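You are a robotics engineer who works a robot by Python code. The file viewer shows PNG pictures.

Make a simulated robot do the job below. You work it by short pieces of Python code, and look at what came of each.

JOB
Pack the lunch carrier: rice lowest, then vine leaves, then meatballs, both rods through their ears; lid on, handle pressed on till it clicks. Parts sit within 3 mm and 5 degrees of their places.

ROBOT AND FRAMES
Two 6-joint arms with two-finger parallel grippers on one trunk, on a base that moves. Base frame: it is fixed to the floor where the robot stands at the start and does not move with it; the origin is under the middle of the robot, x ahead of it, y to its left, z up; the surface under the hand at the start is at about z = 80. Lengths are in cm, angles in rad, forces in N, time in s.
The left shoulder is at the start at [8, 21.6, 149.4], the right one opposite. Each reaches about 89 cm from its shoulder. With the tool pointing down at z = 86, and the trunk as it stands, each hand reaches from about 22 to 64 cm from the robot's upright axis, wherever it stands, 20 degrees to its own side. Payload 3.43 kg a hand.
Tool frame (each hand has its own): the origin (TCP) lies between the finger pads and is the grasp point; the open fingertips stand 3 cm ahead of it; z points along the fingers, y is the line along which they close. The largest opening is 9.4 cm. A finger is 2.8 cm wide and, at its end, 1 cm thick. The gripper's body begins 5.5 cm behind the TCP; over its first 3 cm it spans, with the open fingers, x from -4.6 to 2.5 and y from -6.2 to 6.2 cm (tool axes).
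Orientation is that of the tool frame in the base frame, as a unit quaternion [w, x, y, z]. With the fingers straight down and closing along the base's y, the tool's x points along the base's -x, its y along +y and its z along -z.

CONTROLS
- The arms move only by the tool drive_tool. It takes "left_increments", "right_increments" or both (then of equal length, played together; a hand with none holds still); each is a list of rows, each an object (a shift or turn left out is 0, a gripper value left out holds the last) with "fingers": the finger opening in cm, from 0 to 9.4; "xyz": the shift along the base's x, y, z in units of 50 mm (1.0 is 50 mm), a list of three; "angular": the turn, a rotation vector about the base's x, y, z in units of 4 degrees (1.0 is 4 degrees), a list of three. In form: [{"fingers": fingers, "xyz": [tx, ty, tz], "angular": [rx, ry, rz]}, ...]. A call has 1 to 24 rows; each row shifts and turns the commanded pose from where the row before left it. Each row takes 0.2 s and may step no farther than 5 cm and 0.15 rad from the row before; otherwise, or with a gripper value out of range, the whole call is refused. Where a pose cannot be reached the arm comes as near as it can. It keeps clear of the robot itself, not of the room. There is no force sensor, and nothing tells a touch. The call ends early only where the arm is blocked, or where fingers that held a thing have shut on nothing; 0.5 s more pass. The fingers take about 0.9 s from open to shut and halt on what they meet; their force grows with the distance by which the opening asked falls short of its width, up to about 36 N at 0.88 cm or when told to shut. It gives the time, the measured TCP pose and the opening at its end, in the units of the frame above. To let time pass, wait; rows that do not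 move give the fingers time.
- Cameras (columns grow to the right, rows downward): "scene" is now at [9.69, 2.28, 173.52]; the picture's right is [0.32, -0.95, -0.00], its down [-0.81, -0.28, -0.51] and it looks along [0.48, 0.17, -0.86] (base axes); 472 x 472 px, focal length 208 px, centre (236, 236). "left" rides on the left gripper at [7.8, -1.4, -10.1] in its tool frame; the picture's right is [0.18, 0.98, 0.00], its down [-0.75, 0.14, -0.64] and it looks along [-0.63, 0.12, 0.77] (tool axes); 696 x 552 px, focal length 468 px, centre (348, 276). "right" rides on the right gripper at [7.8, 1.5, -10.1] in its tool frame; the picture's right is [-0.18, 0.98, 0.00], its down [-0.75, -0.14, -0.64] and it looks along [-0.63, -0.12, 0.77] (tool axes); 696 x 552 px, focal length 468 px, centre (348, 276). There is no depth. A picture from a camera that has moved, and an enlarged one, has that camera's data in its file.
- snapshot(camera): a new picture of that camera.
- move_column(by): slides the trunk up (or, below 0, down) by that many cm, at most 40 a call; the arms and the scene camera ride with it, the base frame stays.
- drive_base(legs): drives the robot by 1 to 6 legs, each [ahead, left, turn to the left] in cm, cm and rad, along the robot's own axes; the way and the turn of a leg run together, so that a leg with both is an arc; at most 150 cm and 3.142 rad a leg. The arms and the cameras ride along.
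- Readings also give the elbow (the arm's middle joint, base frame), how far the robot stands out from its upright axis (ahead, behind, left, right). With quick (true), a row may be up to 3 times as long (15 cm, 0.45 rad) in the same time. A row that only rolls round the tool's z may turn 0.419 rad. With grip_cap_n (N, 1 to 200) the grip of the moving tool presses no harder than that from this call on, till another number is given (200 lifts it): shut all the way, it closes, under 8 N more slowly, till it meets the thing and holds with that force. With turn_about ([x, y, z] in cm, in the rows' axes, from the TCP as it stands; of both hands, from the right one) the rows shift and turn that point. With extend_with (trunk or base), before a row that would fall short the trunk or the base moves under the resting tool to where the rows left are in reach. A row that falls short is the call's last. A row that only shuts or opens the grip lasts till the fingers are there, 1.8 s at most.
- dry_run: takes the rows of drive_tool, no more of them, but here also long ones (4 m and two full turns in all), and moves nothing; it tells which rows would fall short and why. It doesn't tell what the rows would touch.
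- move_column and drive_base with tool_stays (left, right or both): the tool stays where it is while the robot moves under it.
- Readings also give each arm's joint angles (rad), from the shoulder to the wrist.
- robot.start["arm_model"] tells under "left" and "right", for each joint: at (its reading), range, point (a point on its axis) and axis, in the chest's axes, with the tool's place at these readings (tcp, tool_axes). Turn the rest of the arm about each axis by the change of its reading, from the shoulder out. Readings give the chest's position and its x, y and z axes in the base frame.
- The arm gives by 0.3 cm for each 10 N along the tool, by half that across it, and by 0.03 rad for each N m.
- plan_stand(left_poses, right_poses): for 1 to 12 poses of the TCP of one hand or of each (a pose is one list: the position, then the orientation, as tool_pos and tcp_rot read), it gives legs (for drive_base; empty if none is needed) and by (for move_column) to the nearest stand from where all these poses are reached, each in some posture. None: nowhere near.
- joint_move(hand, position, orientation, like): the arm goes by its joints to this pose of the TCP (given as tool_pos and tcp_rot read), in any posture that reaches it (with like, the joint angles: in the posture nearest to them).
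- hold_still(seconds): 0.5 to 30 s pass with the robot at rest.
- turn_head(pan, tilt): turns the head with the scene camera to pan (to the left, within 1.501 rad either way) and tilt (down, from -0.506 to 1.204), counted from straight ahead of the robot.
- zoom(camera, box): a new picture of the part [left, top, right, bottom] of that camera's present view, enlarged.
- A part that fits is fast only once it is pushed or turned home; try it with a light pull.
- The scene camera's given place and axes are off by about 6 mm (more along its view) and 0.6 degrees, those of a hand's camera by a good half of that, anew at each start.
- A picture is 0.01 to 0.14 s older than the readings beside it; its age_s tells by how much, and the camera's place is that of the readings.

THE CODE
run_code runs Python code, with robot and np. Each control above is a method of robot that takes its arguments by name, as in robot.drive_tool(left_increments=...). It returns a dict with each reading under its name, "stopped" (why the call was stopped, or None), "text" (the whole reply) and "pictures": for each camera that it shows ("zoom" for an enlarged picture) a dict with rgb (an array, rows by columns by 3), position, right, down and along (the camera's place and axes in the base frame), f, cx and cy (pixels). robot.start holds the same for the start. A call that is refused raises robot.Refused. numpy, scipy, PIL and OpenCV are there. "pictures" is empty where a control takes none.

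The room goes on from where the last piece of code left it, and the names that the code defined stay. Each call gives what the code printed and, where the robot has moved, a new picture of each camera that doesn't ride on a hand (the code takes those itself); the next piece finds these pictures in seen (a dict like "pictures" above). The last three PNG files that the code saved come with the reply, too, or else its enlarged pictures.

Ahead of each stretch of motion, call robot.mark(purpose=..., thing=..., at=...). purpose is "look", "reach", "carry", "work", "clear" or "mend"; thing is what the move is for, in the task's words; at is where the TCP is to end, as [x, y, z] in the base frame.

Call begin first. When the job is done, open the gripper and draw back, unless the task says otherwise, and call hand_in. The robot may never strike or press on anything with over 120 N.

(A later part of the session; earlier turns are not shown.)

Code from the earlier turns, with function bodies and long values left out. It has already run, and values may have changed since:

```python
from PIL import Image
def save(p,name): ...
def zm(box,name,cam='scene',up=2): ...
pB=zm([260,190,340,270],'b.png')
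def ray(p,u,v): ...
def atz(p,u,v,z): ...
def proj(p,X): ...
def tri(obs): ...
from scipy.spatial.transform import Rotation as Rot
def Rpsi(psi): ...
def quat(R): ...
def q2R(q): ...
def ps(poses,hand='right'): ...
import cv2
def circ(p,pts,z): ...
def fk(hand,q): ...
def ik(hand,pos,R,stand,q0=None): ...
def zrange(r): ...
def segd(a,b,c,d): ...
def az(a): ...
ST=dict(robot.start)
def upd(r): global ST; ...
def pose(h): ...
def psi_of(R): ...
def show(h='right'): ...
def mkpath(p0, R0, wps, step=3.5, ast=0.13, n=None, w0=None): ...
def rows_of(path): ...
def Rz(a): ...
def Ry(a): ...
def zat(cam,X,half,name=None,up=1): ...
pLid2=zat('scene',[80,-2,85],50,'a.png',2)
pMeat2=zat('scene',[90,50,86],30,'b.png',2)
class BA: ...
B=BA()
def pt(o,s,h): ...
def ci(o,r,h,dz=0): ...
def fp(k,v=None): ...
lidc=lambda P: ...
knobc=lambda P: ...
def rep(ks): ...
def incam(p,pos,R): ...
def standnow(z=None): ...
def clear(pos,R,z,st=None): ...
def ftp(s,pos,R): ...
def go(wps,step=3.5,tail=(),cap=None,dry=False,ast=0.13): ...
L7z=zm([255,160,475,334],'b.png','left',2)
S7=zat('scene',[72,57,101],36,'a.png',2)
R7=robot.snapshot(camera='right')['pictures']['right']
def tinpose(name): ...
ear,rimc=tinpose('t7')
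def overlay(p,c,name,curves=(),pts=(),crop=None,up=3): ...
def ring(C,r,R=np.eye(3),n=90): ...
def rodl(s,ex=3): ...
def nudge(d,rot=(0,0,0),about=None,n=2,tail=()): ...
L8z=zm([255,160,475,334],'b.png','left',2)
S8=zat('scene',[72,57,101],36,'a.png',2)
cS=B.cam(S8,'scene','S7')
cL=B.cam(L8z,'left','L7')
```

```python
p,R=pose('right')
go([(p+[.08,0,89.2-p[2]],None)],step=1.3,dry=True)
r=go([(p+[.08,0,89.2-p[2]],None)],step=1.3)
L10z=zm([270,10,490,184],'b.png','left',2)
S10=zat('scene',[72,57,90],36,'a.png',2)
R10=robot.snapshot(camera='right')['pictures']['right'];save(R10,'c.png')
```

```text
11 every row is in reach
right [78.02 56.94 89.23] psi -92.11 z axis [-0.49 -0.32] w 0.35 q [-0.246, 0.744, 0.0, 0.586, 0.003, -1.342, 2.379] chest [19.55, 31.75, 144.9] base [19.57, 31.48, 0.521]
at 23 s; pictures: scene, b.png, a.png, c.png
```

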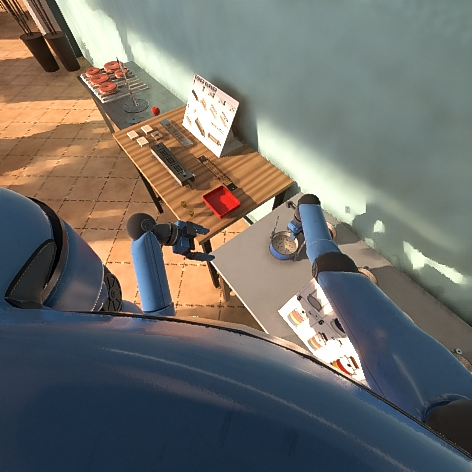

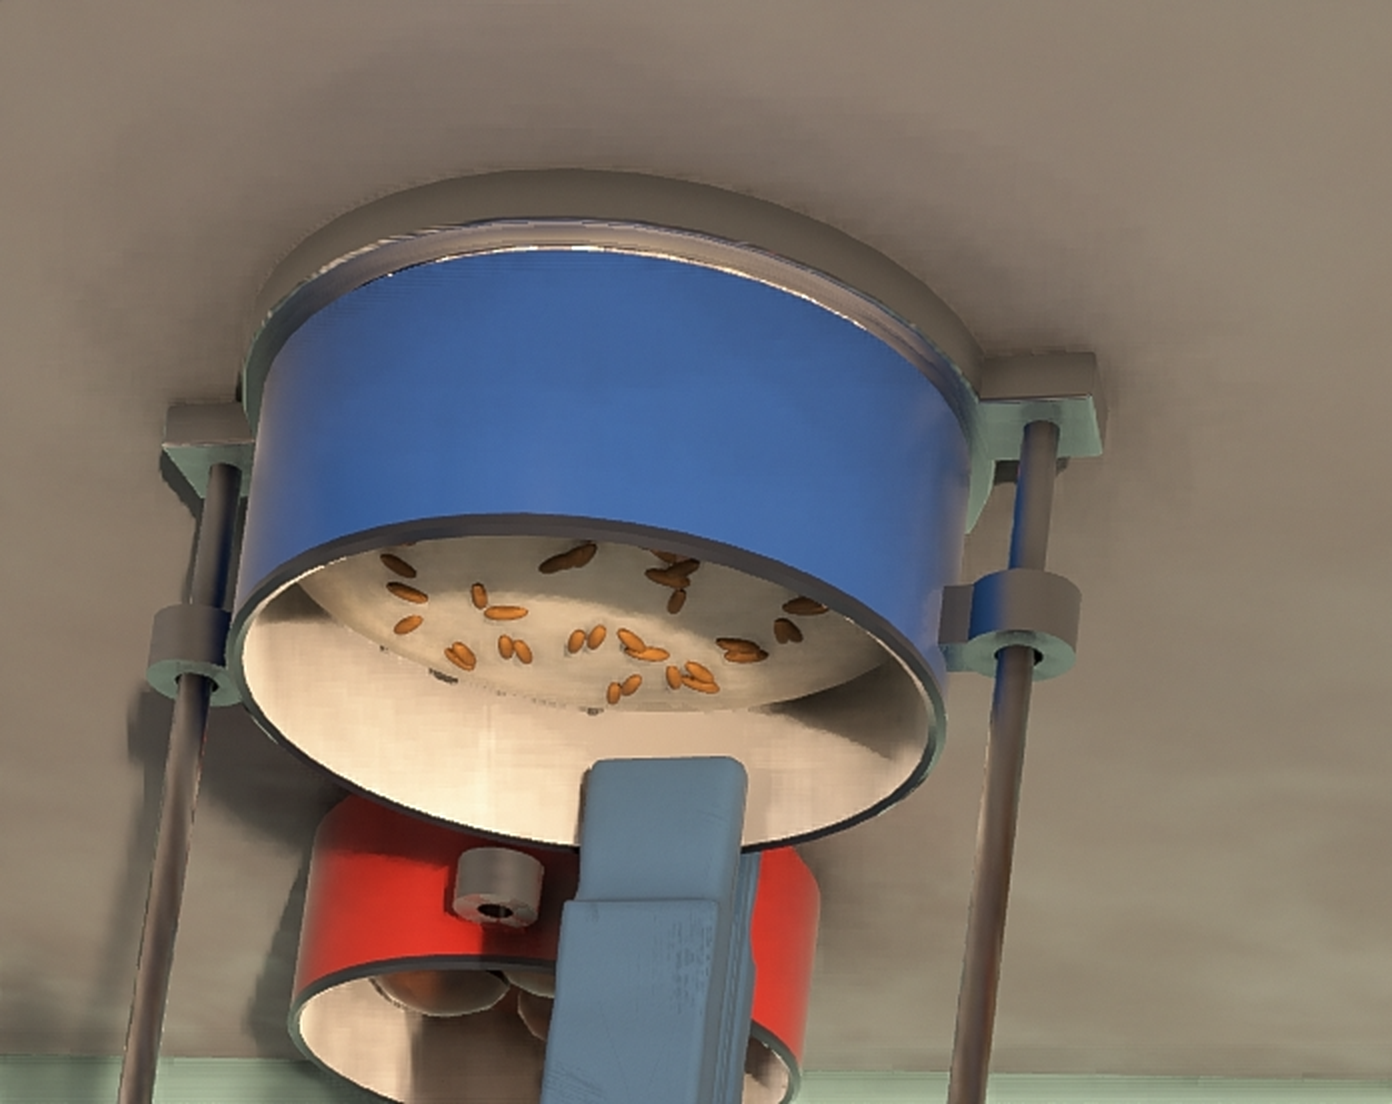

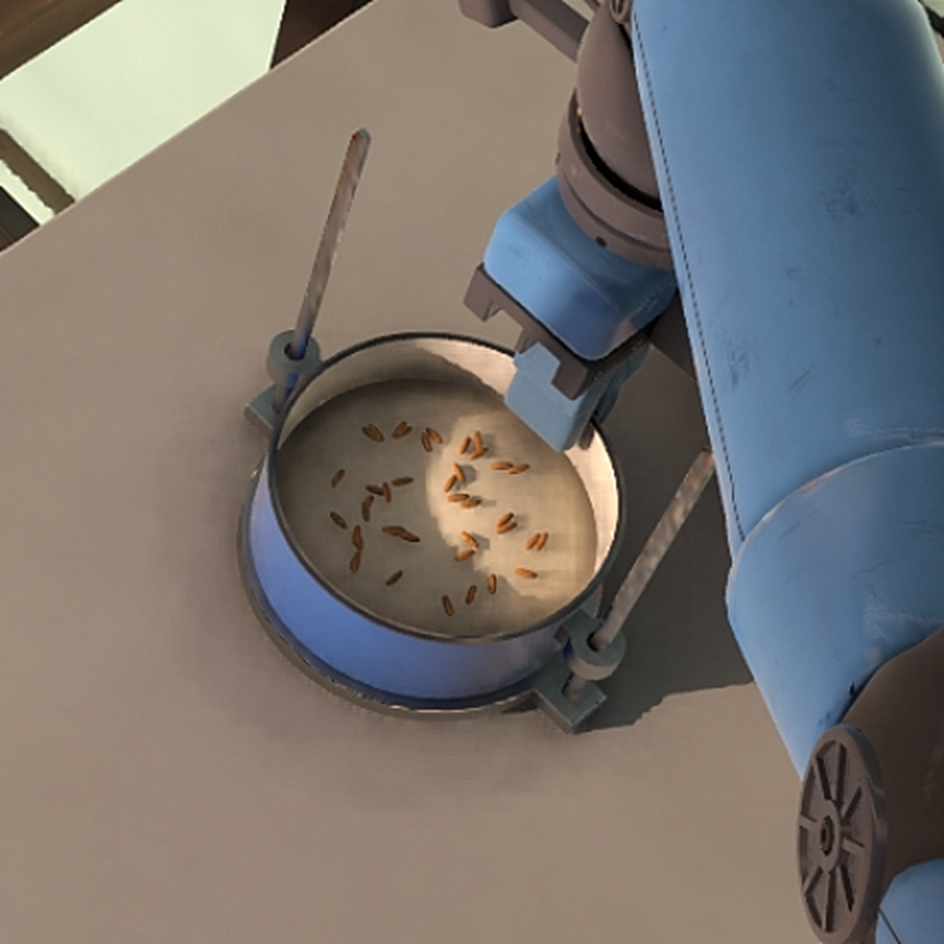

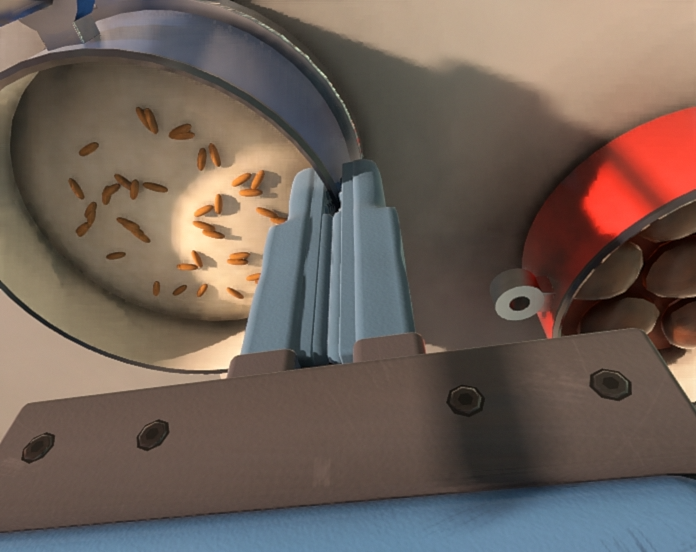

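```python
nudge([0,0,-.4],n=2)
L11a=zm([270,10,490,184],'a.png','left',1)
robot.mark(purpose='clear',thing='rice tin',at=[79,57,97])
r=upd(robot.drive_tool(right_increments=[{'fingers':2.2}]));show()
L11z=zm([270,10,490,184],'b.png','left',2)
def track(a,b,uv,h=14,s=30):
    u,v=int(uv[0]),int(uv[1]);A=a['rgb'][v-h:v+h,u-h:u+h];x0=max(0,u-h-s);y0=max(0,v-h-s);Bm=b['rgb'][y0:v+h+s,x0:u+h+s]
    m=cv2.matchTemplate(Bm,A,cv2.TM_CCOEFF_NORMED);j,i=np.unravel_index(m.argmax(),m.shape)
    sub=lambda l,c,r:0.5*(l-r)/(l-2*c+r)
    try: di=sub(*m[j,i-1:i+2]);dj=sub(*m[j-1:j+2,i])
    except Exception: di=dj=0
    return np.round([x0+i+di-(u-h),y0+j+dj-(v-h),m.max()],2)
for uv in ((525,328),(85,335),(285,280),(540,200),(92,215)): print(uv,track(L10z,L11a,uv),track(L10z,L11z,uv))
```

```text
right [78.05 56.89 88.83] psi -91.95 z axis [-0.41 -0.07] w 0.35 q [-0.244, 0.745, 0.0, 0.576, 0.005, -1.328, 2.377] chest [19.54, 31.73, 144.97] base [19.57, 31.48, 0.521]
right [78.05 56.84 88.69] psi -92.11 z axis [-0.41 -0.07] w 2.24 q [-0.244, 0.742, 0.0, 0.578, 0.003, -1.326, 2.377] chest [19.58, 31.73, 144.96] base [19.57, 31.48, 0.521]
(525, 328) [ 1.78 -4.05  0.97] [ 1.54 -3.92  0.96]
(85, 335) [ 3.24 -5.36  0.9 ] [ 2.87 -6.2   0.92]
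(285, 280) [ 3.44 -4.72  0.98] [ 2.51 -5.26  0.97]
(540, 200) [ 0.73 -0.08  0.9 ] [0.85 0.12 0.92]
(92, 215) [0.69 0.49 0.86] [0.78 1.2  0.81]
at 25 s; pictures: scene, a.png, b.png
```

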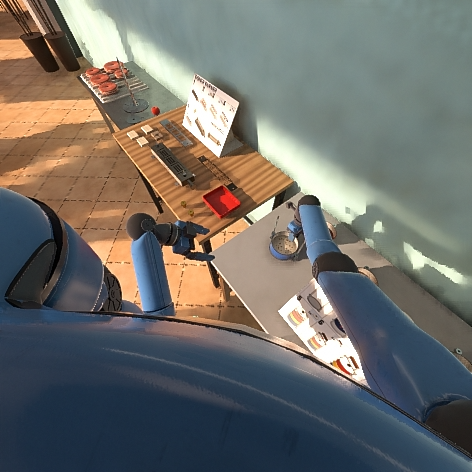

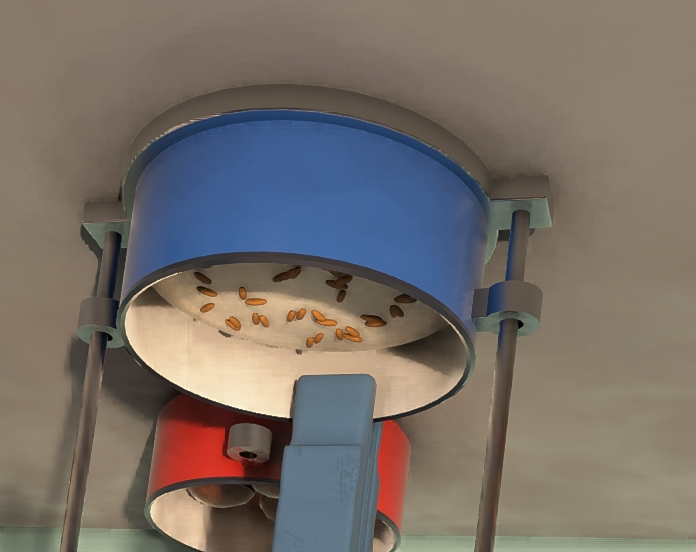

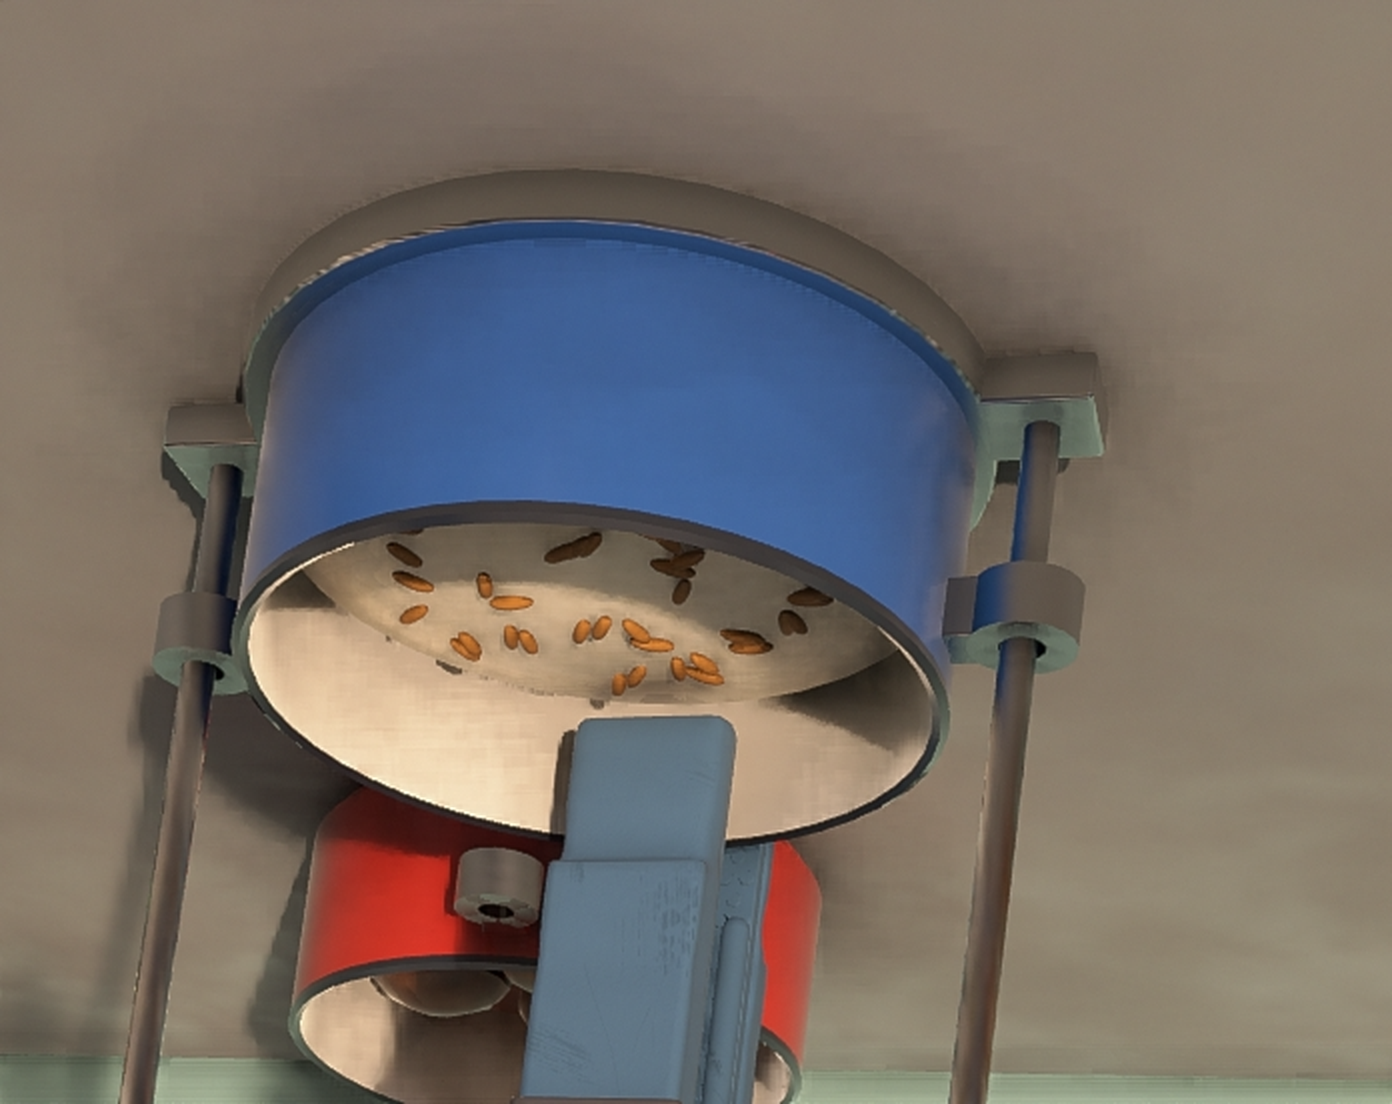

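```python
rep(['vine','lid','meat','cTL','cTR'])
c=B.cam(pB,'scene','S0');print('table back',atz(c,860/2,97/2,82.1),atz(c,520/2,0,82.1))
c=B.cam(pMeat2,'scene','S2');print(atz(c,392/2,0,82.1),atz(c,943/2,450/2,82.1))
st=standnow();SH=np.r_[st[:2],0]+Rz(st[2])@[7.96,-21.56,0];print(SH)
vc=B.P['vine'];gv=np.r_[vc[:2],88.55]+5.84*az(vc[2]-90);print(gv,np.linalg.norm((gv-SH)[:2]))
for a,ps_ in ((35,-100),(20,-113),(0,-131),(-20,-148),(-35,-162)):
    for rr in (54,57):
        X=SH+rr*az(a)+[0,0,98];print(a,rr,X,X+Rpsi(ps_)@[10.5,1.5,-11],clear(X,Rpsi(ps_),150.8))
for zc,tz in ((150.8,97),(150.8,94),(146.3,93),(146.3,90),(146.3,88.5),(146.7,88.5),(146,88.5)): print(zc,tz,clear([*gv[:2],tz],Rpsi(vc[2]-180),zc))
```

```text
vine [79.616, -12.464, 15.116] +- [0.16 0.2  0.42]
lid [81.031, 5.865, 0.501, 5.991, 2.777, 1.144] +- [0.22 0.18 0.27 0.06 0.3  0.06]
meat [90.299, 50.106, -10.395] +- [0.11 0.12 0.26]
cTL [64.693, 38.414, 108.592] +- [0.16 0.12 0.23]
cTR [62.371, -3.261, 108.671] +- [0.2  0.17 0.2 ]
table back [101.2 -24.5  82.1] [102.08  -8.03  82.1 ]
[105.18  63.6   82.1 ] [104.13  40.59  82.1 ]
[37.31 17.11  0.  ]
[ 81.14 -18.1   88.55] 56.21899711964377
35 54 [81.55 48.08 98.  ] [ 84.85  58.16 109.  ] err 0.00 q4 1.03 q6 -1.58 q7 2.36 forearm 9.7 elbow 15.9
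35 57 [84.  49.8 98. ] [ 87.3   59.88 109.  ] err 0.00 q4 0.80 q6 -1.48 q7 2.36 forearm 11.9 elbow 17.4
20 54 [88.05 35.58 98.  ] [ 93.54  44.66 109.  ] err 0.00 q4 1.03 q6 -1.58 q7 2.32 forearm 9.7 elbow 14.5
20 57 [90.87 36.6  98.  ] [ 96.36  45.68 109.  ] err 0.00 q4 0.80 q6 -1.48 q7 2.32 forearm 12.4 elbow 16.6
0 54 [91.31 17.11 98.  ] [ 99.33  24.05 109.  ] err 0.00 q4 1.03 q6 -1.58 q7 2.29 forearm 9.6 elbow 13.9
0 57 [94.31 17.11 98.  ] [102.33  24.05 109.  ] err 0.00 q4 0.80 q6 -1.48 q7 2.29 forearm 12.5 elbow 16.4
-20 54 [88.05 -1.36 98.  ] [ 97.75   2.93 109.  ] err 0.00 q4 1.03 q6 -1.58 q7 2.23 forearm 9.6 elbow 14.2
-20 57 [90.87 -2.39 98.  ] [100.57   1.9  109.  ] err 0.00 q4 0.80 q6 -1.48 q7 2.23 forearm 12.4 elbow 16.4
-35 54 [ 81.55 -13.87  98.  ] [ 91.99 -12.05 109.  ] err 21.29 q4 0.03 q6 -0.85 q7 -3.00 forearm 14.9 elbow 21.9
-35 57 [ 84.   -15.59  98.  ] [ 94.45 -13.77 109.  ] err 21.04 q4 0.03 q6 -0.82 q7 -3.00 forearm 15.7 elbow 22.4
150.8 97 err 20.98 q4 0.03 q6 -0.79 q7 -3.00 forearm 14.0 elbow 21.6
150.8 94 err 19.95 q4 0.03 q6 -0.71 q7 -3.00 forearm 11.8 elbow 20.2
146.3 93 err 21.15 q4 0.03 q6 -0.80 q7 -3.00 forearm 10.9 elbow 17.3
146.3 90 err 20.12 q4 0.03 q6 -0.72 q7 -3.00 forearm 8.8 elbow 15.9
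146.3 88.5 err 19.62 q4 0.03 q6 -0.69 q7 -3.00 forearm 7.8 elbow 15.3
146.7 88.5 err 19.50 q4 0.03 q6 -0.68 q7 -3.00 forearm 7.9 elbow 15.5
146 88.5 err 19.72 q4 0.03 q6 -0.70 q7 -3.00 forearm 7.8 elbow 15.1
at 25 s; pictures: none, as the robot has not moved
```

```python
def clear(pos,R,z,st=None):
    best=None
    for q7 in (2,0,-2):
        o=ik('right',pos,R,st or standnow(z),[0.5,.5,0,1.1,0,-1.6,q7])
        if best is None or o[1]<best[1]: best=o
        if o[1]<1e-3: break
    q,e,P=best;a=P[5];b=P[5]+(P[4]-P[5])/np.linalg.norm(P[4]-P[5])*32
    return 'err %.2f q4 %.2f q6 %.2f q7 %.2f forearm %.1f elbow %.1f'%(e,q[3],q[5],q[6],segd(a,b,B.P['cTL'],B.P['cTR']),segd(P[3],P[3],B.P['cTL'],B.P['cTR']))
for zc,tz in ((150.8,97),(146.3,93),(146.3,90),(146.3,88.5),(146.7,88.5),(146,88.5)): print(zc,tz,clear([*gv[:2],tz],Rpsi(vc[2]-180),zc))
robot.mark(purpose='clear',thing='rice tin',at=[78,57,94.5])
upd(robot.move_column(by=5.8));show()
robot.mark(purpose='reach',thing='vine leaves tin',at=gv.tolist())
wps=[(SH+56.5*az(38)+[0,0,98],Rpsi(-97))]+[(SH+rr*az(a)+[0,0,98.5],Rpsi(ps_)) for a,rr,ps_ in((20,54.5,-113),(0,53.5,-130),(-20,54.5,-148))]+[([*gv[:2],97],Rpsi(vc[2]-180))]
go(wps,step=3.9,dry=True)
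```

```text
150.8 97 err 0.00 q4 0.82 q6 -1.47 q7 2.20 forearm 11.1 elbow 16.7
146.3 93 err 0.00 q4 0.84 q6 -1.49 q7 2.20 forearm 6.7 elbow 12.5
146.3 90 err 0.00 q4 0.67 q6 -1.36 q7 2.20 forearm 6.8 elbow 13.1
146.3 88.5 err 0.00 q4 0.55 q6 -1.28 q7 2.20 forearm 7.2 elbow 13.8
146.7 88.5 err 0.00 q4 0.51 q6 -1.25 q7 2.20 forearm 7.9 elbow 14.4
146 88.5 err 0.00 q4 0.58 q6 -1.30 q7 2.20 forearm 6.8 elbow 13.3
right [78.18 56.84 94.49] psi -91.95 z axis [-0.41 -0.07] w 2.24 q [-0.244, 0.747, 0.0, 0.565, 0.003, -1.319, 2.377] chest [19.75, 31.86, 150.67] base [19.57, 31.48, 0.521]
22 every row is in reach
at 26 s; pictures: scene
```

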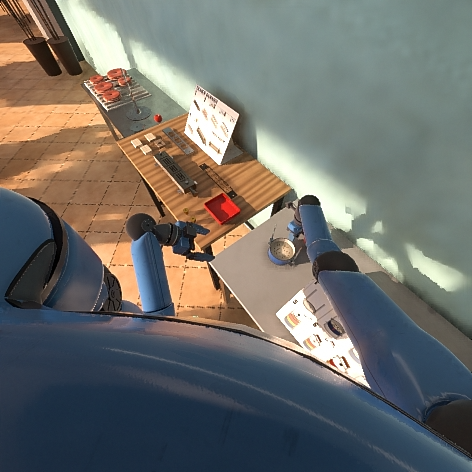

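```python
r=go(wps,step=3.9)
R12=robot.snapshot(camera='right')['pictures']['right'];save(R12,'a.png');pose12=pose('right')
L12=robot.snapshot(camera='left')['pictures']['left'];save(L12,'b.png')
S12=zat('scene',[72,57,91],36,'c.png',2)
```

```text
right [ 81.16 -18.03  96.83] psi -164.83 z axis [-0.13  0.1 ] w 2.24 q [1.203, 0.656, 0.0, 0.815, 0.0, -1.473, 2.201] chest [19.72, 31.81, 150.67] base [19.57, 31.48, 0.521]
at 31 s; pictures: scene, a.png, b.png, c.png
```

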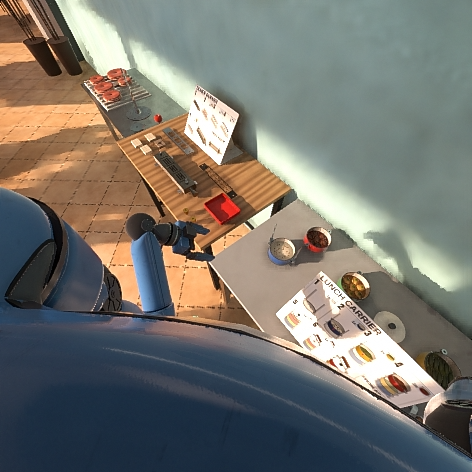

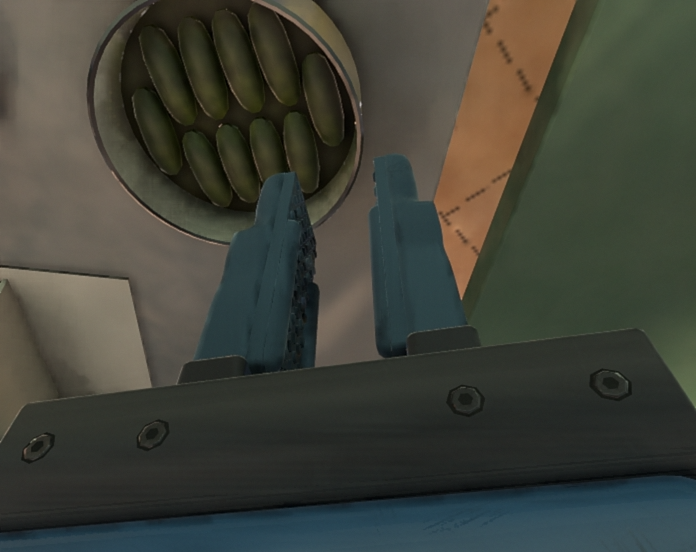

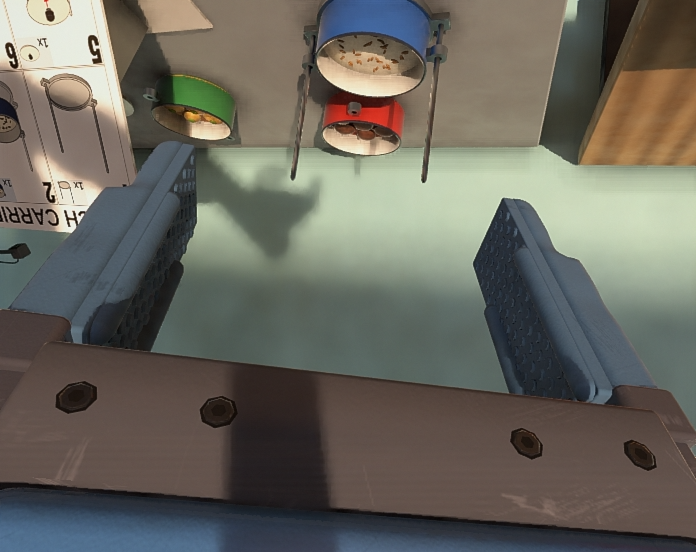

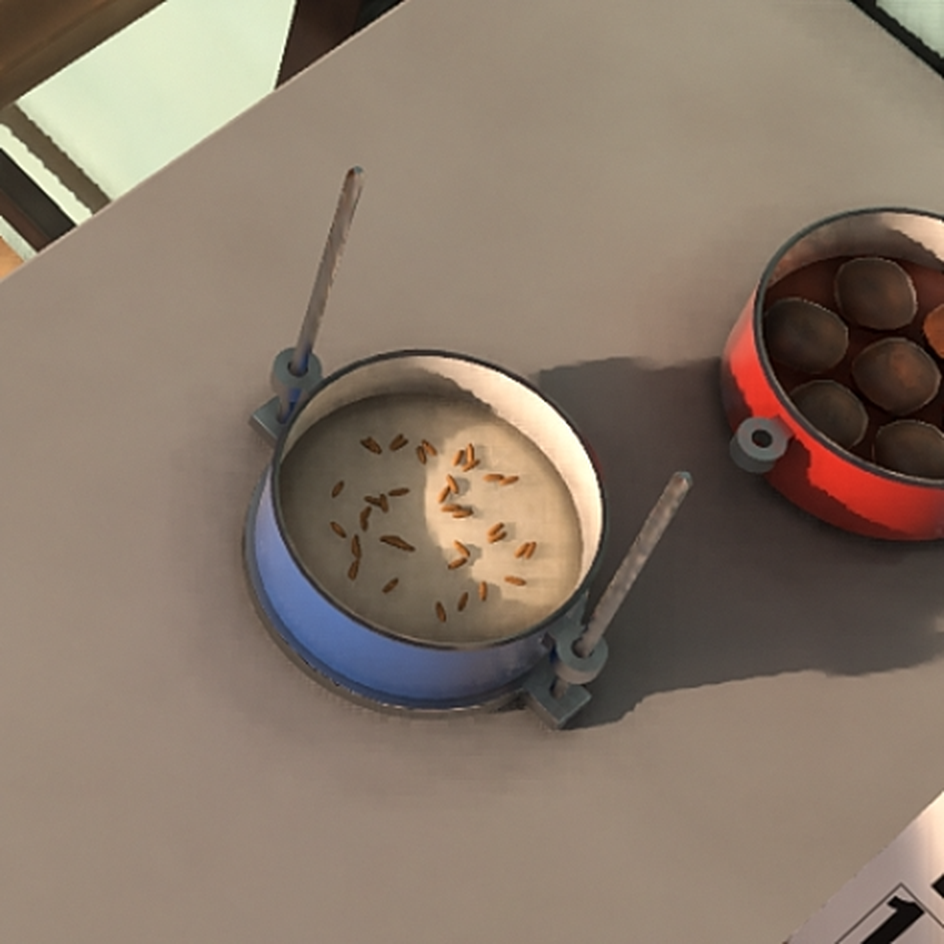

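```python
B.ob(R12,'right','R12',[('c',ci('vine','Ro','H'),[(86,95),(100,40),(140,0),(110,170),(150,213),(215,244),(340,198),(363,135),(345,68),(300,17)])])
B.solve();rep(['vine','zt','H'])
cR=B.cam(R12,'right','R12')
print('roll',tri([(cR,324,100),(B.cam(pB,'scene','S0'),648/2,357/2),(B.cam(pLid2,'scene','S2'),860/2,780/2)]))
print('roll2',tri([(cR,238,61),(B.cam(pB,'scene','S0'),564/2,307/2),(B.cam(pLid2,'scene','S2'),766/2,657/2)]))
print('card foot',atz(cR,129,279,82.4),atz(cR,3,280,82.4))
upd(robot.move_column(by=-4.1));show()
R13=robot.snapshot(camera='right')['pictures']['right'];save(R13,'a.png');pose13=pose('right')
R13z=zm([0,0,420,333],'b.png','right',2)
```

```text
cost 59.6 n 406 [('L0', 1.8), ('S2', 1.2), ('R2', 3.7), ('L0', 1.6), ('R2', 2.3), ('S0', 0.9), ('L2', 1.5), ('S2', 0.9), ('S2', 0.3), ('S2', 0.5), ('S0', 0.8), ('S0', 0.7), ('S0', 0.0), ('R1', 0.5), ('R1', 0.0), ('L1', 0.1), ('R2tool', 0.8), ('L2', 0.6), ('L7', 1.6), ('S7', 1.1), ('R7', 1.2), ('R12', 2.5)]
vine [79.775, -12.668, 15.128] +- [0.1  0.1  0.42]
zt [82.425] +- [0.13]
H [4.497] +- [0.07]
roll (array([ 80.93, -16.82,  84.39]), [array([0.4, 0.3]), array([ 0.4, -0.2]), array([-1.1, -0.4])])
roll2 (array([ 82.37, -12.88,  84.4 ]), [array([1.1, 1. ]), array([0. , 0.1]), array([-0.5, -0.9])])
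card foot [66.86 -3.78 82.4 ] [66.06  5.01 82.4 ]
right [ 81.23 -18.13  92.8 ] psi -164.83 z axis [-0.14  0.21] w 2.24 q [1.203, 0.656, 0.0, 0.819, 0.0, -1.477, 2.201] chest [19.55, 31.85, 146.56] base [19.57, 31.48, 0.521]
at 32 s; pictures: scene, a.png, b.png
```

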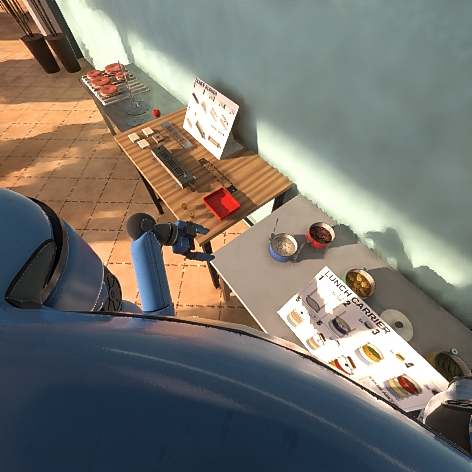

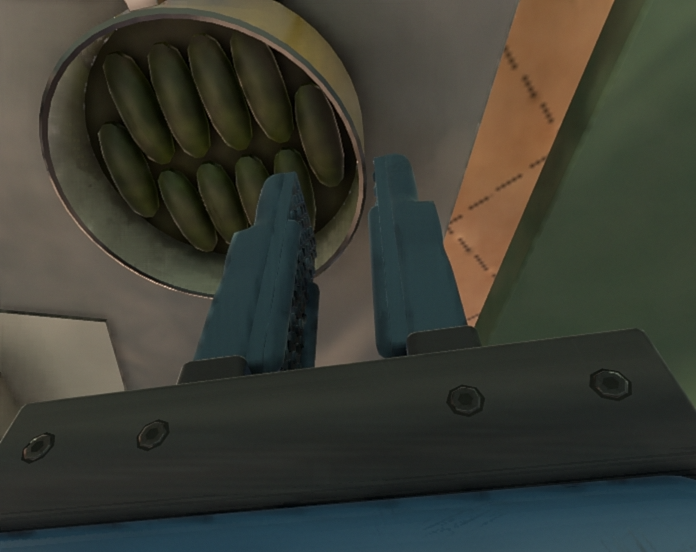

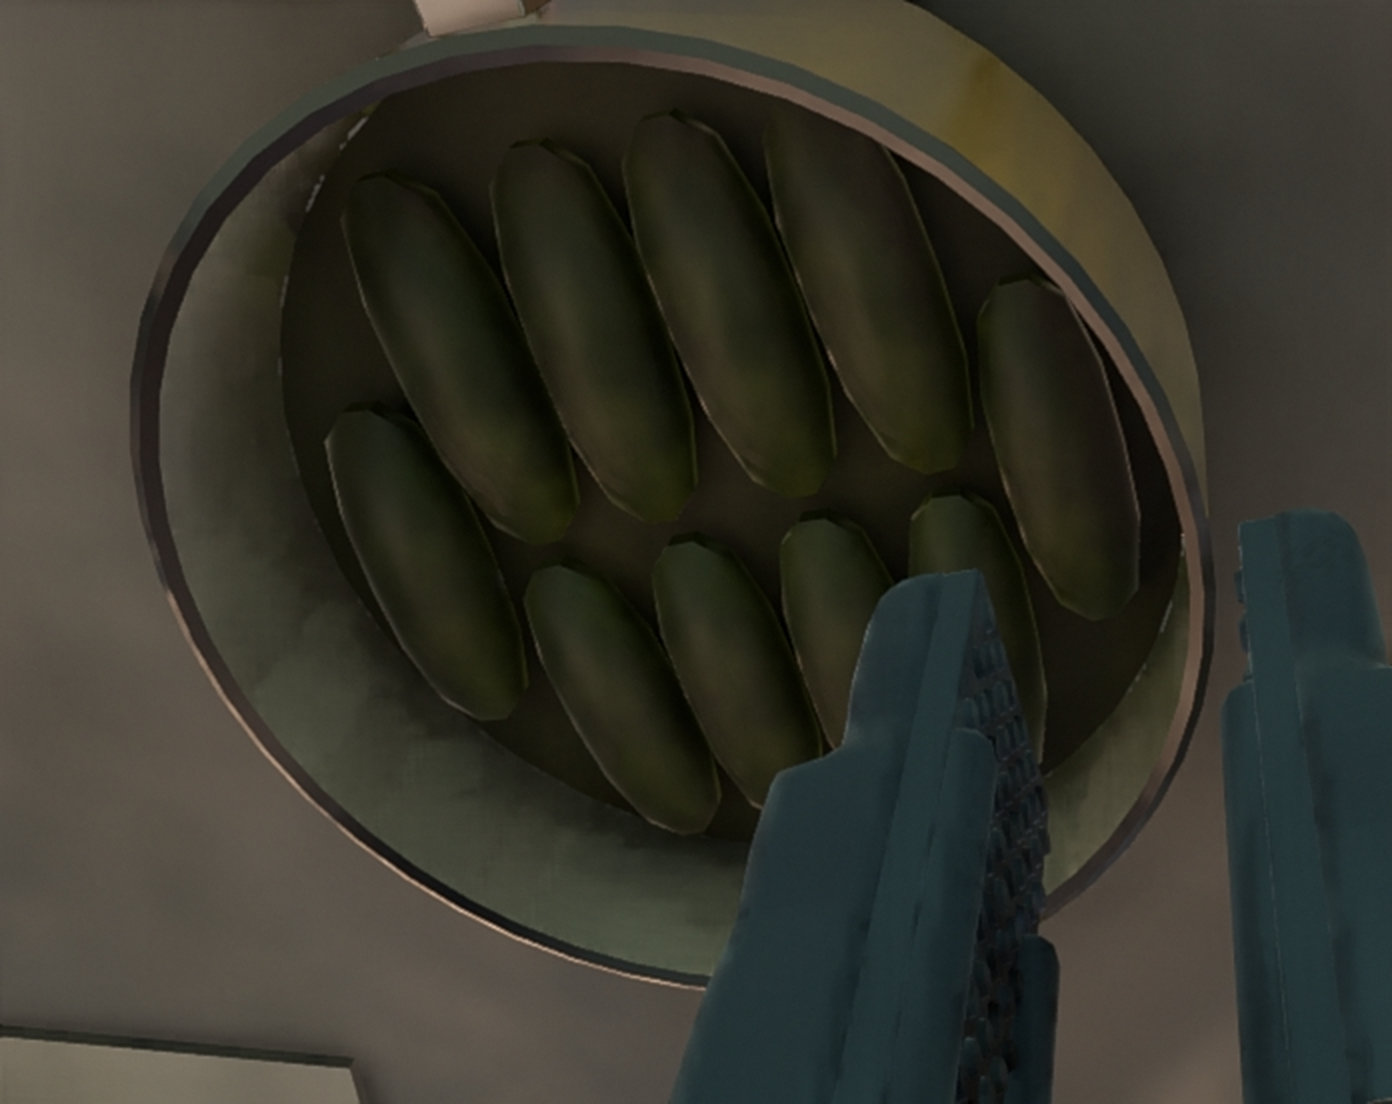

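```python
zr=86.95
cR=B.cam(R13z,'right',None)
pts=np.array([(131,430),(157,580),(230,712),(350,840),(520,941),(700,988),(1100,872),(1180,750),(1215,580),(560,45),(850,112),(1050,266),(300,128)])/2
cc,er=circ(cR,pts,zr);print(cc,er)
gv=np.r_[cc[:2],88.5]+5.82*az(15.1-90);print(gv)
assert np.linalg.norm((gv-pose('right')[0])[:2])<.6
r=go([(gv+[0,0,2],None),(gv,None)],step=1.6)
R14=robot.snapshot(camera='right')['pictures']['right'];save(R14,'a.png');pose14=pose('right')
```

```text
[ 79.63 -12.72   6.  ] 0.12762199531670415
[ 81.14 -18.34  88.5 ]
right [ 80.95 -18.2   88.51] psi -164.83 z axis [-0.24  0.08] w 2.24 q [1.206, 0.735, 0.0, 0.527, 0.0, -1.267, 2.196] chest [19.57, 31.67, 146.61] base [19.57, 31.48, 0.521]
at 34 s; pictures: scene, a.png
```

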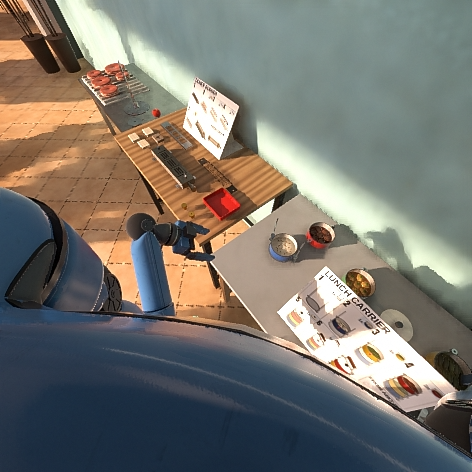

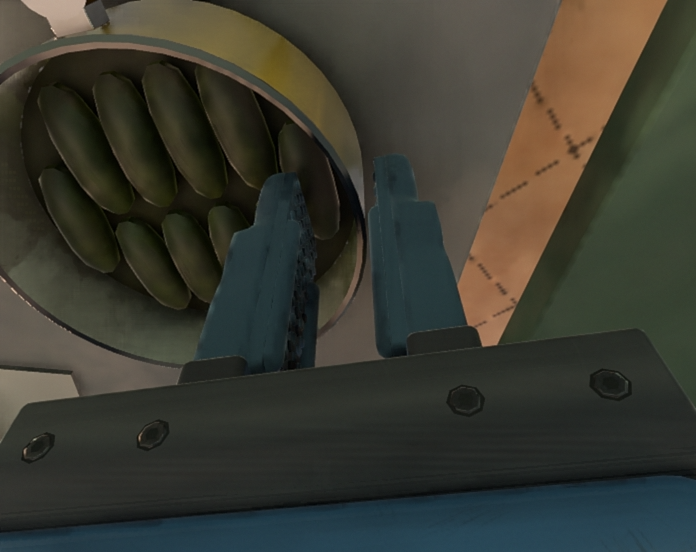

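```python
cR=B.cam(R14,'right',None)
cc,er=circ(cR,[(0,276),(60,324),(150,363),(340,318),(362,275),(369,230),(130,42),(230,70),(30,66)],zr);print(cc,er)
p,R=pose('right');ct=R.T@(np.r_[cc[:2],zr]-p);print('in tool',ct)
d=R@np.array([ct[0],ct[1]+5.82,0]);d[2]=0;print(d)
assert np.linalg.norm(d)<.6
r=upd(robot.drive_tool(right_increments=[{'xyz':(d/5).tolist(),'fingers':1.7},{'fingers':0}]));show()
R15=robot.snapshot(camera='right')['pictures']['right'];save(R15,'a.png');pose15=pose('right')
assert 0.2<ST['right_width']<.6
robot.mark(purpose='carry',thing='vine leaves tin',at=[78,56.9,93.3])
upd(robot.move_column(by=4.2));show()
R16=robot.snapshot(camera='right')['pictures']['right'];save(R16,'b.png');pose16=pose('right')
```

```text
[ 79.7  -12.8    6.02] 0.12115809791068344
in tool [ 0.21 -5.53  1.57]
[ 0.28 -0.22  0.  ]
right [ 81.29 -18.51  88.51] psi -164.71 z axis [-0.13  0.1 ] w 0.38 q [1.206, 0.771, 0.0, 0.457, -0.002, -1.232, 2.197] chest [19.56, 31.66, 146.61] base [19.57, 31.48, 0.521]
right [ 81.31 -18.5   92.63] psi -164.83 z axis [-0.08 -0.24] w 0.33 q [1.204, 0.763, 0.0, 0.469, -0.005, -1.23, 2.201] chest [19.63, 31.57, 150.86] base [19.57, 31.48, 0.521]
at 36 s; pictures: scene, a.png, b.png
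```

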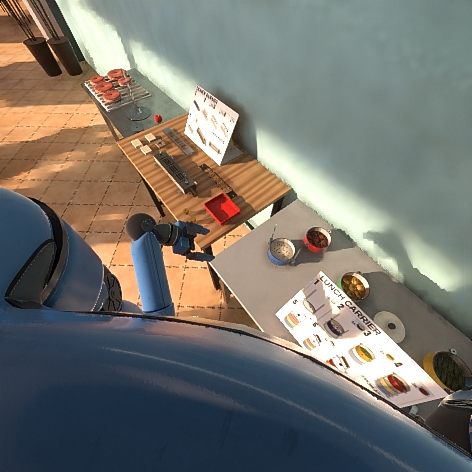

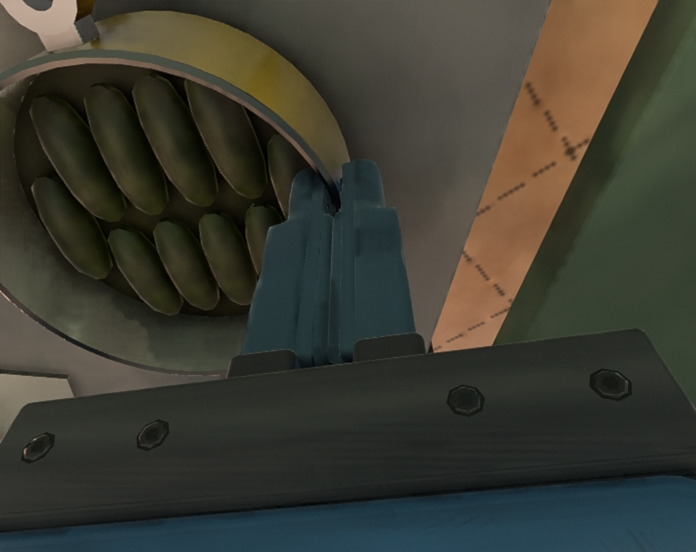

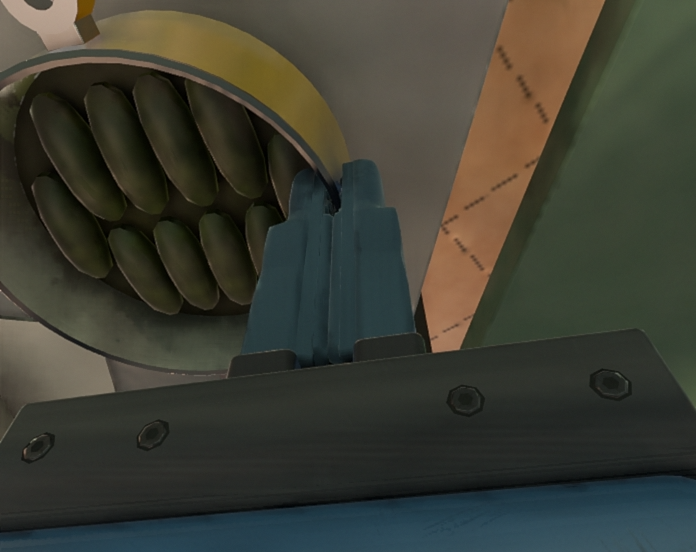

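```python
G=np.array([78.0,56.85,0])
p,R=pose('right')
wps=[(SH+rr*az(a)+[0,0,z],Rpsi(ps_)) for a,rr,z,ps_ in((-34,55.8,97.5,-161),(-20,54,103,-149),(0,53,108,-131),(22,54.5,110,-111))]+[(G+[0,0,110],Rpsi(-92.1))]
for w in wps: print(clear(w[0],w[1],150.8))
go(wps,step=3.9,dry=True)
r=go(wps,step=3.9)
upd(robot.move_column(by=-(pose('right')[0][2]-104.2)));show()
L17z=zm([255,160,475,334],'b.png','left',2);pose17=pose('right')
S17=zat('scene',[72,57,101],36,'a.png',2)
R17=robot.snapshot(camera='right')['pictures']['right'];save(R17,'c.png')
```

```text
err 0.00 q4 0.89 q6 -1.51 q7 2.22 forearm 10.8 elbow 15.9
err 0.00 q4 1.20 q6 -1.74 q7 2.25 forearm 10.1 elbow 14.1
err 0.00 q4 1.37 q6 -1.91 q7 2.29 forearm 10.0 elbow 13.7
err 0.00 q4 1.33 q6 -1.93 q7 2.32 forearm 11.5 elbow 15.1
err 0.00 q4 1.19 q6 -1.87 q7 2.38 forearm 14.9 elbow 18.5
23 every row is in reach
right [ 78.08  57.   110.09] psi -92.27 z axis [-0.08  0.24] w 0.33 q [-0.246, 0.675, 0.0, 1.189, 0.003, -1.864, 2.386] chest [19.61, 31.77, 150.93] base [19.57, 31.48, 0.521]
right [ 78.13  56.96 104.06] psi -92.27 z axis [-0.08  0.24] w 0.33 q [-0.246, 0.675, 0.0, 1.192, 0.003, -1.866, 2.386] chest [19.68, 31.78, 145.01] base [19.57, 31.48, 0.521]
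at 42 s; pictures: scene, b.png, a.png, c.png
```

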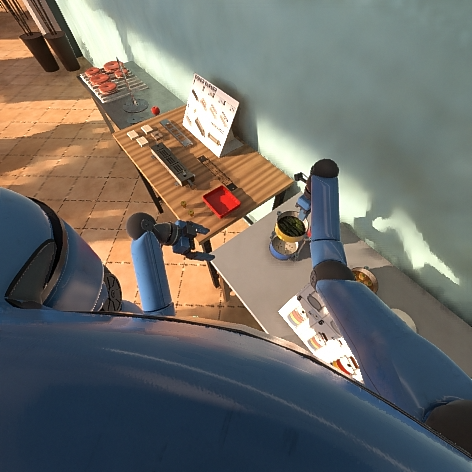

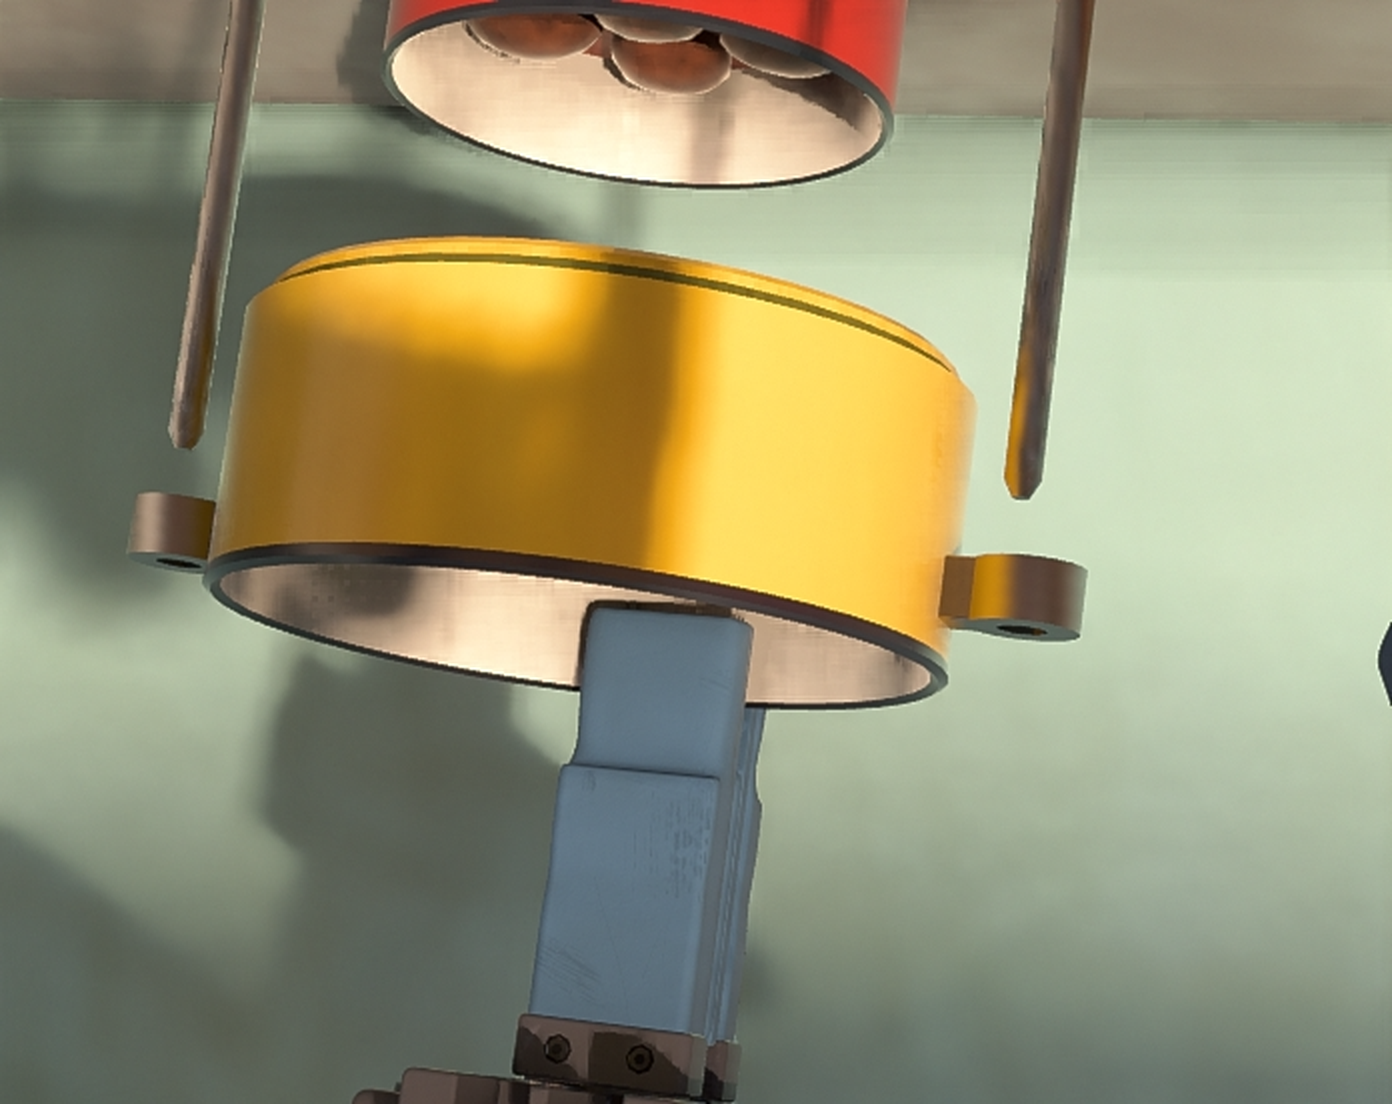

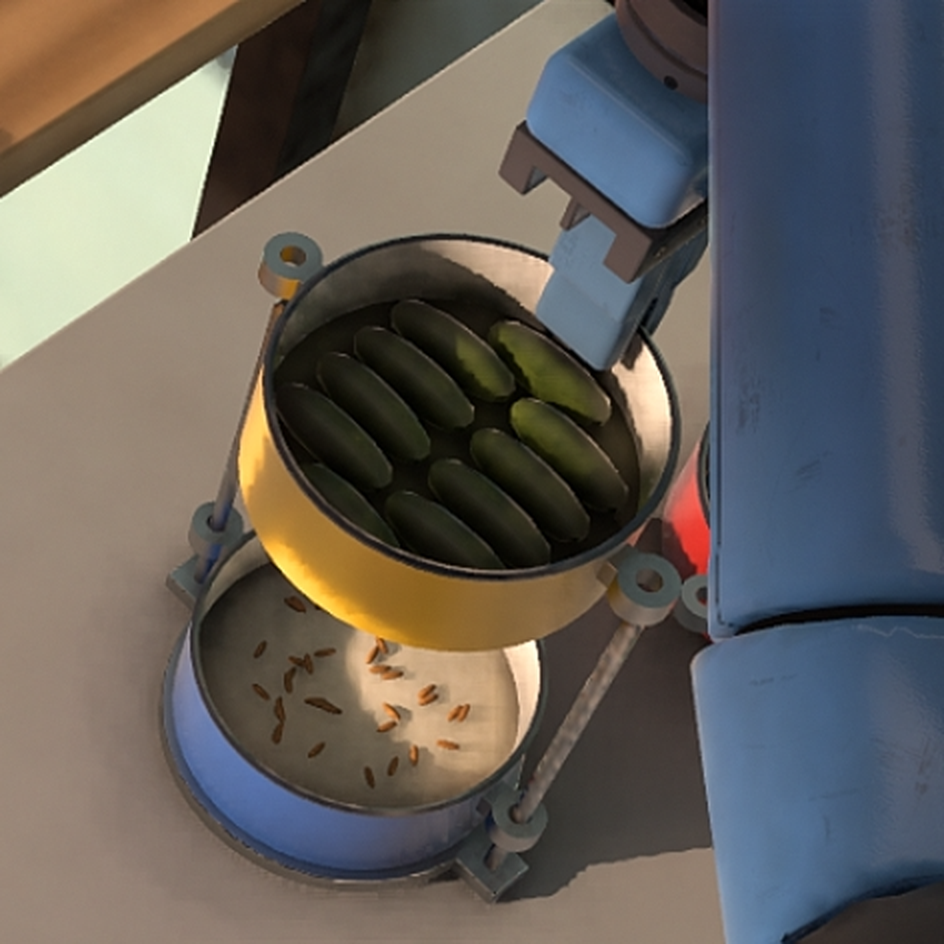

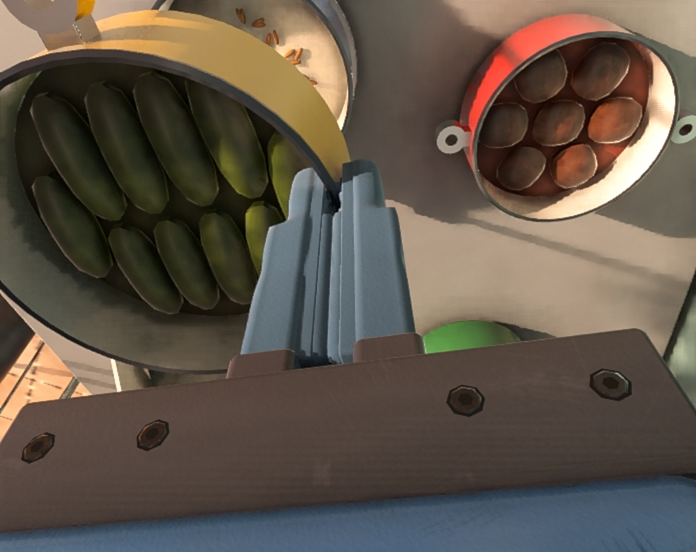

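```python
B.add('t17',[72,57,101.8,87,0,0],[5,5,5,10,5,5]);ear,rimc=tinpose('t17')
B.ob(L17z,'left','L17',[('p',pt('frame',1,'hr'),(1021,497)),('p',pt('frame',-1,'hr'),(184,448)),('p',ear(1),(1023,629)),('p',ear(-1),(180,563)),
   ('c',rimc,[(203,583),(948,678),(810,710),(420,670)]),('c',ci('meat','Ro','H'),[(383,62),(894,124),(720,190)])],2)
B.ob(S17,'scene','S17',[('p',pt('frame',1,'hf'),(202,577)),('p',pt('frame',-1,'hf'),(495,862)),('p',ear(1),(293,256)),('p',ear(-1),(649,580)),('c',rimc,[(445,233),(261,375),(682,432),(500,580)]),
   ('c',ci('frame','Rf','hf'),[(164,700),(360,879)])],2)
B.ob(S12,'scene','S12',[('p',pt('frame',1,'hr'),(357,169)),('p',pt('frame',-1,'hr'),(685,475)),('p',pt('frame',-1,'hf'),(560,690)),('p',pt('meat',-1,'he'),(762,439))],2)
B.ob(R17,'right','R17',[('p',pt('meat',-1,'he'),(451,140)),('p',pt('meat',1,'he'),(686,129)),('c',ci('meat','Ro','H'),[(469,150),(543,221),(678,90)])],sig=.8)
B.solve();rep(['t17','frame','meat'])
for s_ in(1,-1): print(ear(s_)(B.P)-pt('frame',s_,'hr')(B.P))
overlay(S17,B.cam(S17,'scene','S17'),'a.png',[rodl(1),rodl(-1),ring(*rimc(B.P))],[ear(1)(B.P),ear(-1)(B.P)],crop=(70,100,360,460))
```

```text
cost 67.2 n 480 [('L0', 1.8), ('S2', 1.2), ('R2', 3.7), ('L0', 1.6), ('R2', 2.2), ('S0', 0.9), ('L2', 1.6), ('S2', 1.0), ('S2', 0.4), ('S2', 0.5), ('S0', 0.8), ('S0', 0.7), ('S0', 0.1), ('R1', 0.5), ('R1', 0.0), ('L1', 0.1), ('R2tool', 0.8), ('L2', 0.6), ('L7', 1.6), ('S7', 1.1), ('R7', 1.2), ('R12', 2.5), ('L17', 1.0), ('S17', 0.6), ('S12', 0.7), ('R17', 1.6)]
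t17 [72.147, 57.396, 101.781, 87.292, 0.072, -1.496] +- [0.1  0.1  0.1  0.39 0.22 0.56]
frame [72.137, 57.141, 87.693] +- [0.07 0.09 0.16]
meat [90.379, 50.059, -10.181] +- [0.08 0.1  0.21]
[0.06 0.25 2.04]
[-0.04  0.26  2.  ]
at 42 s; pictures: a.png
```

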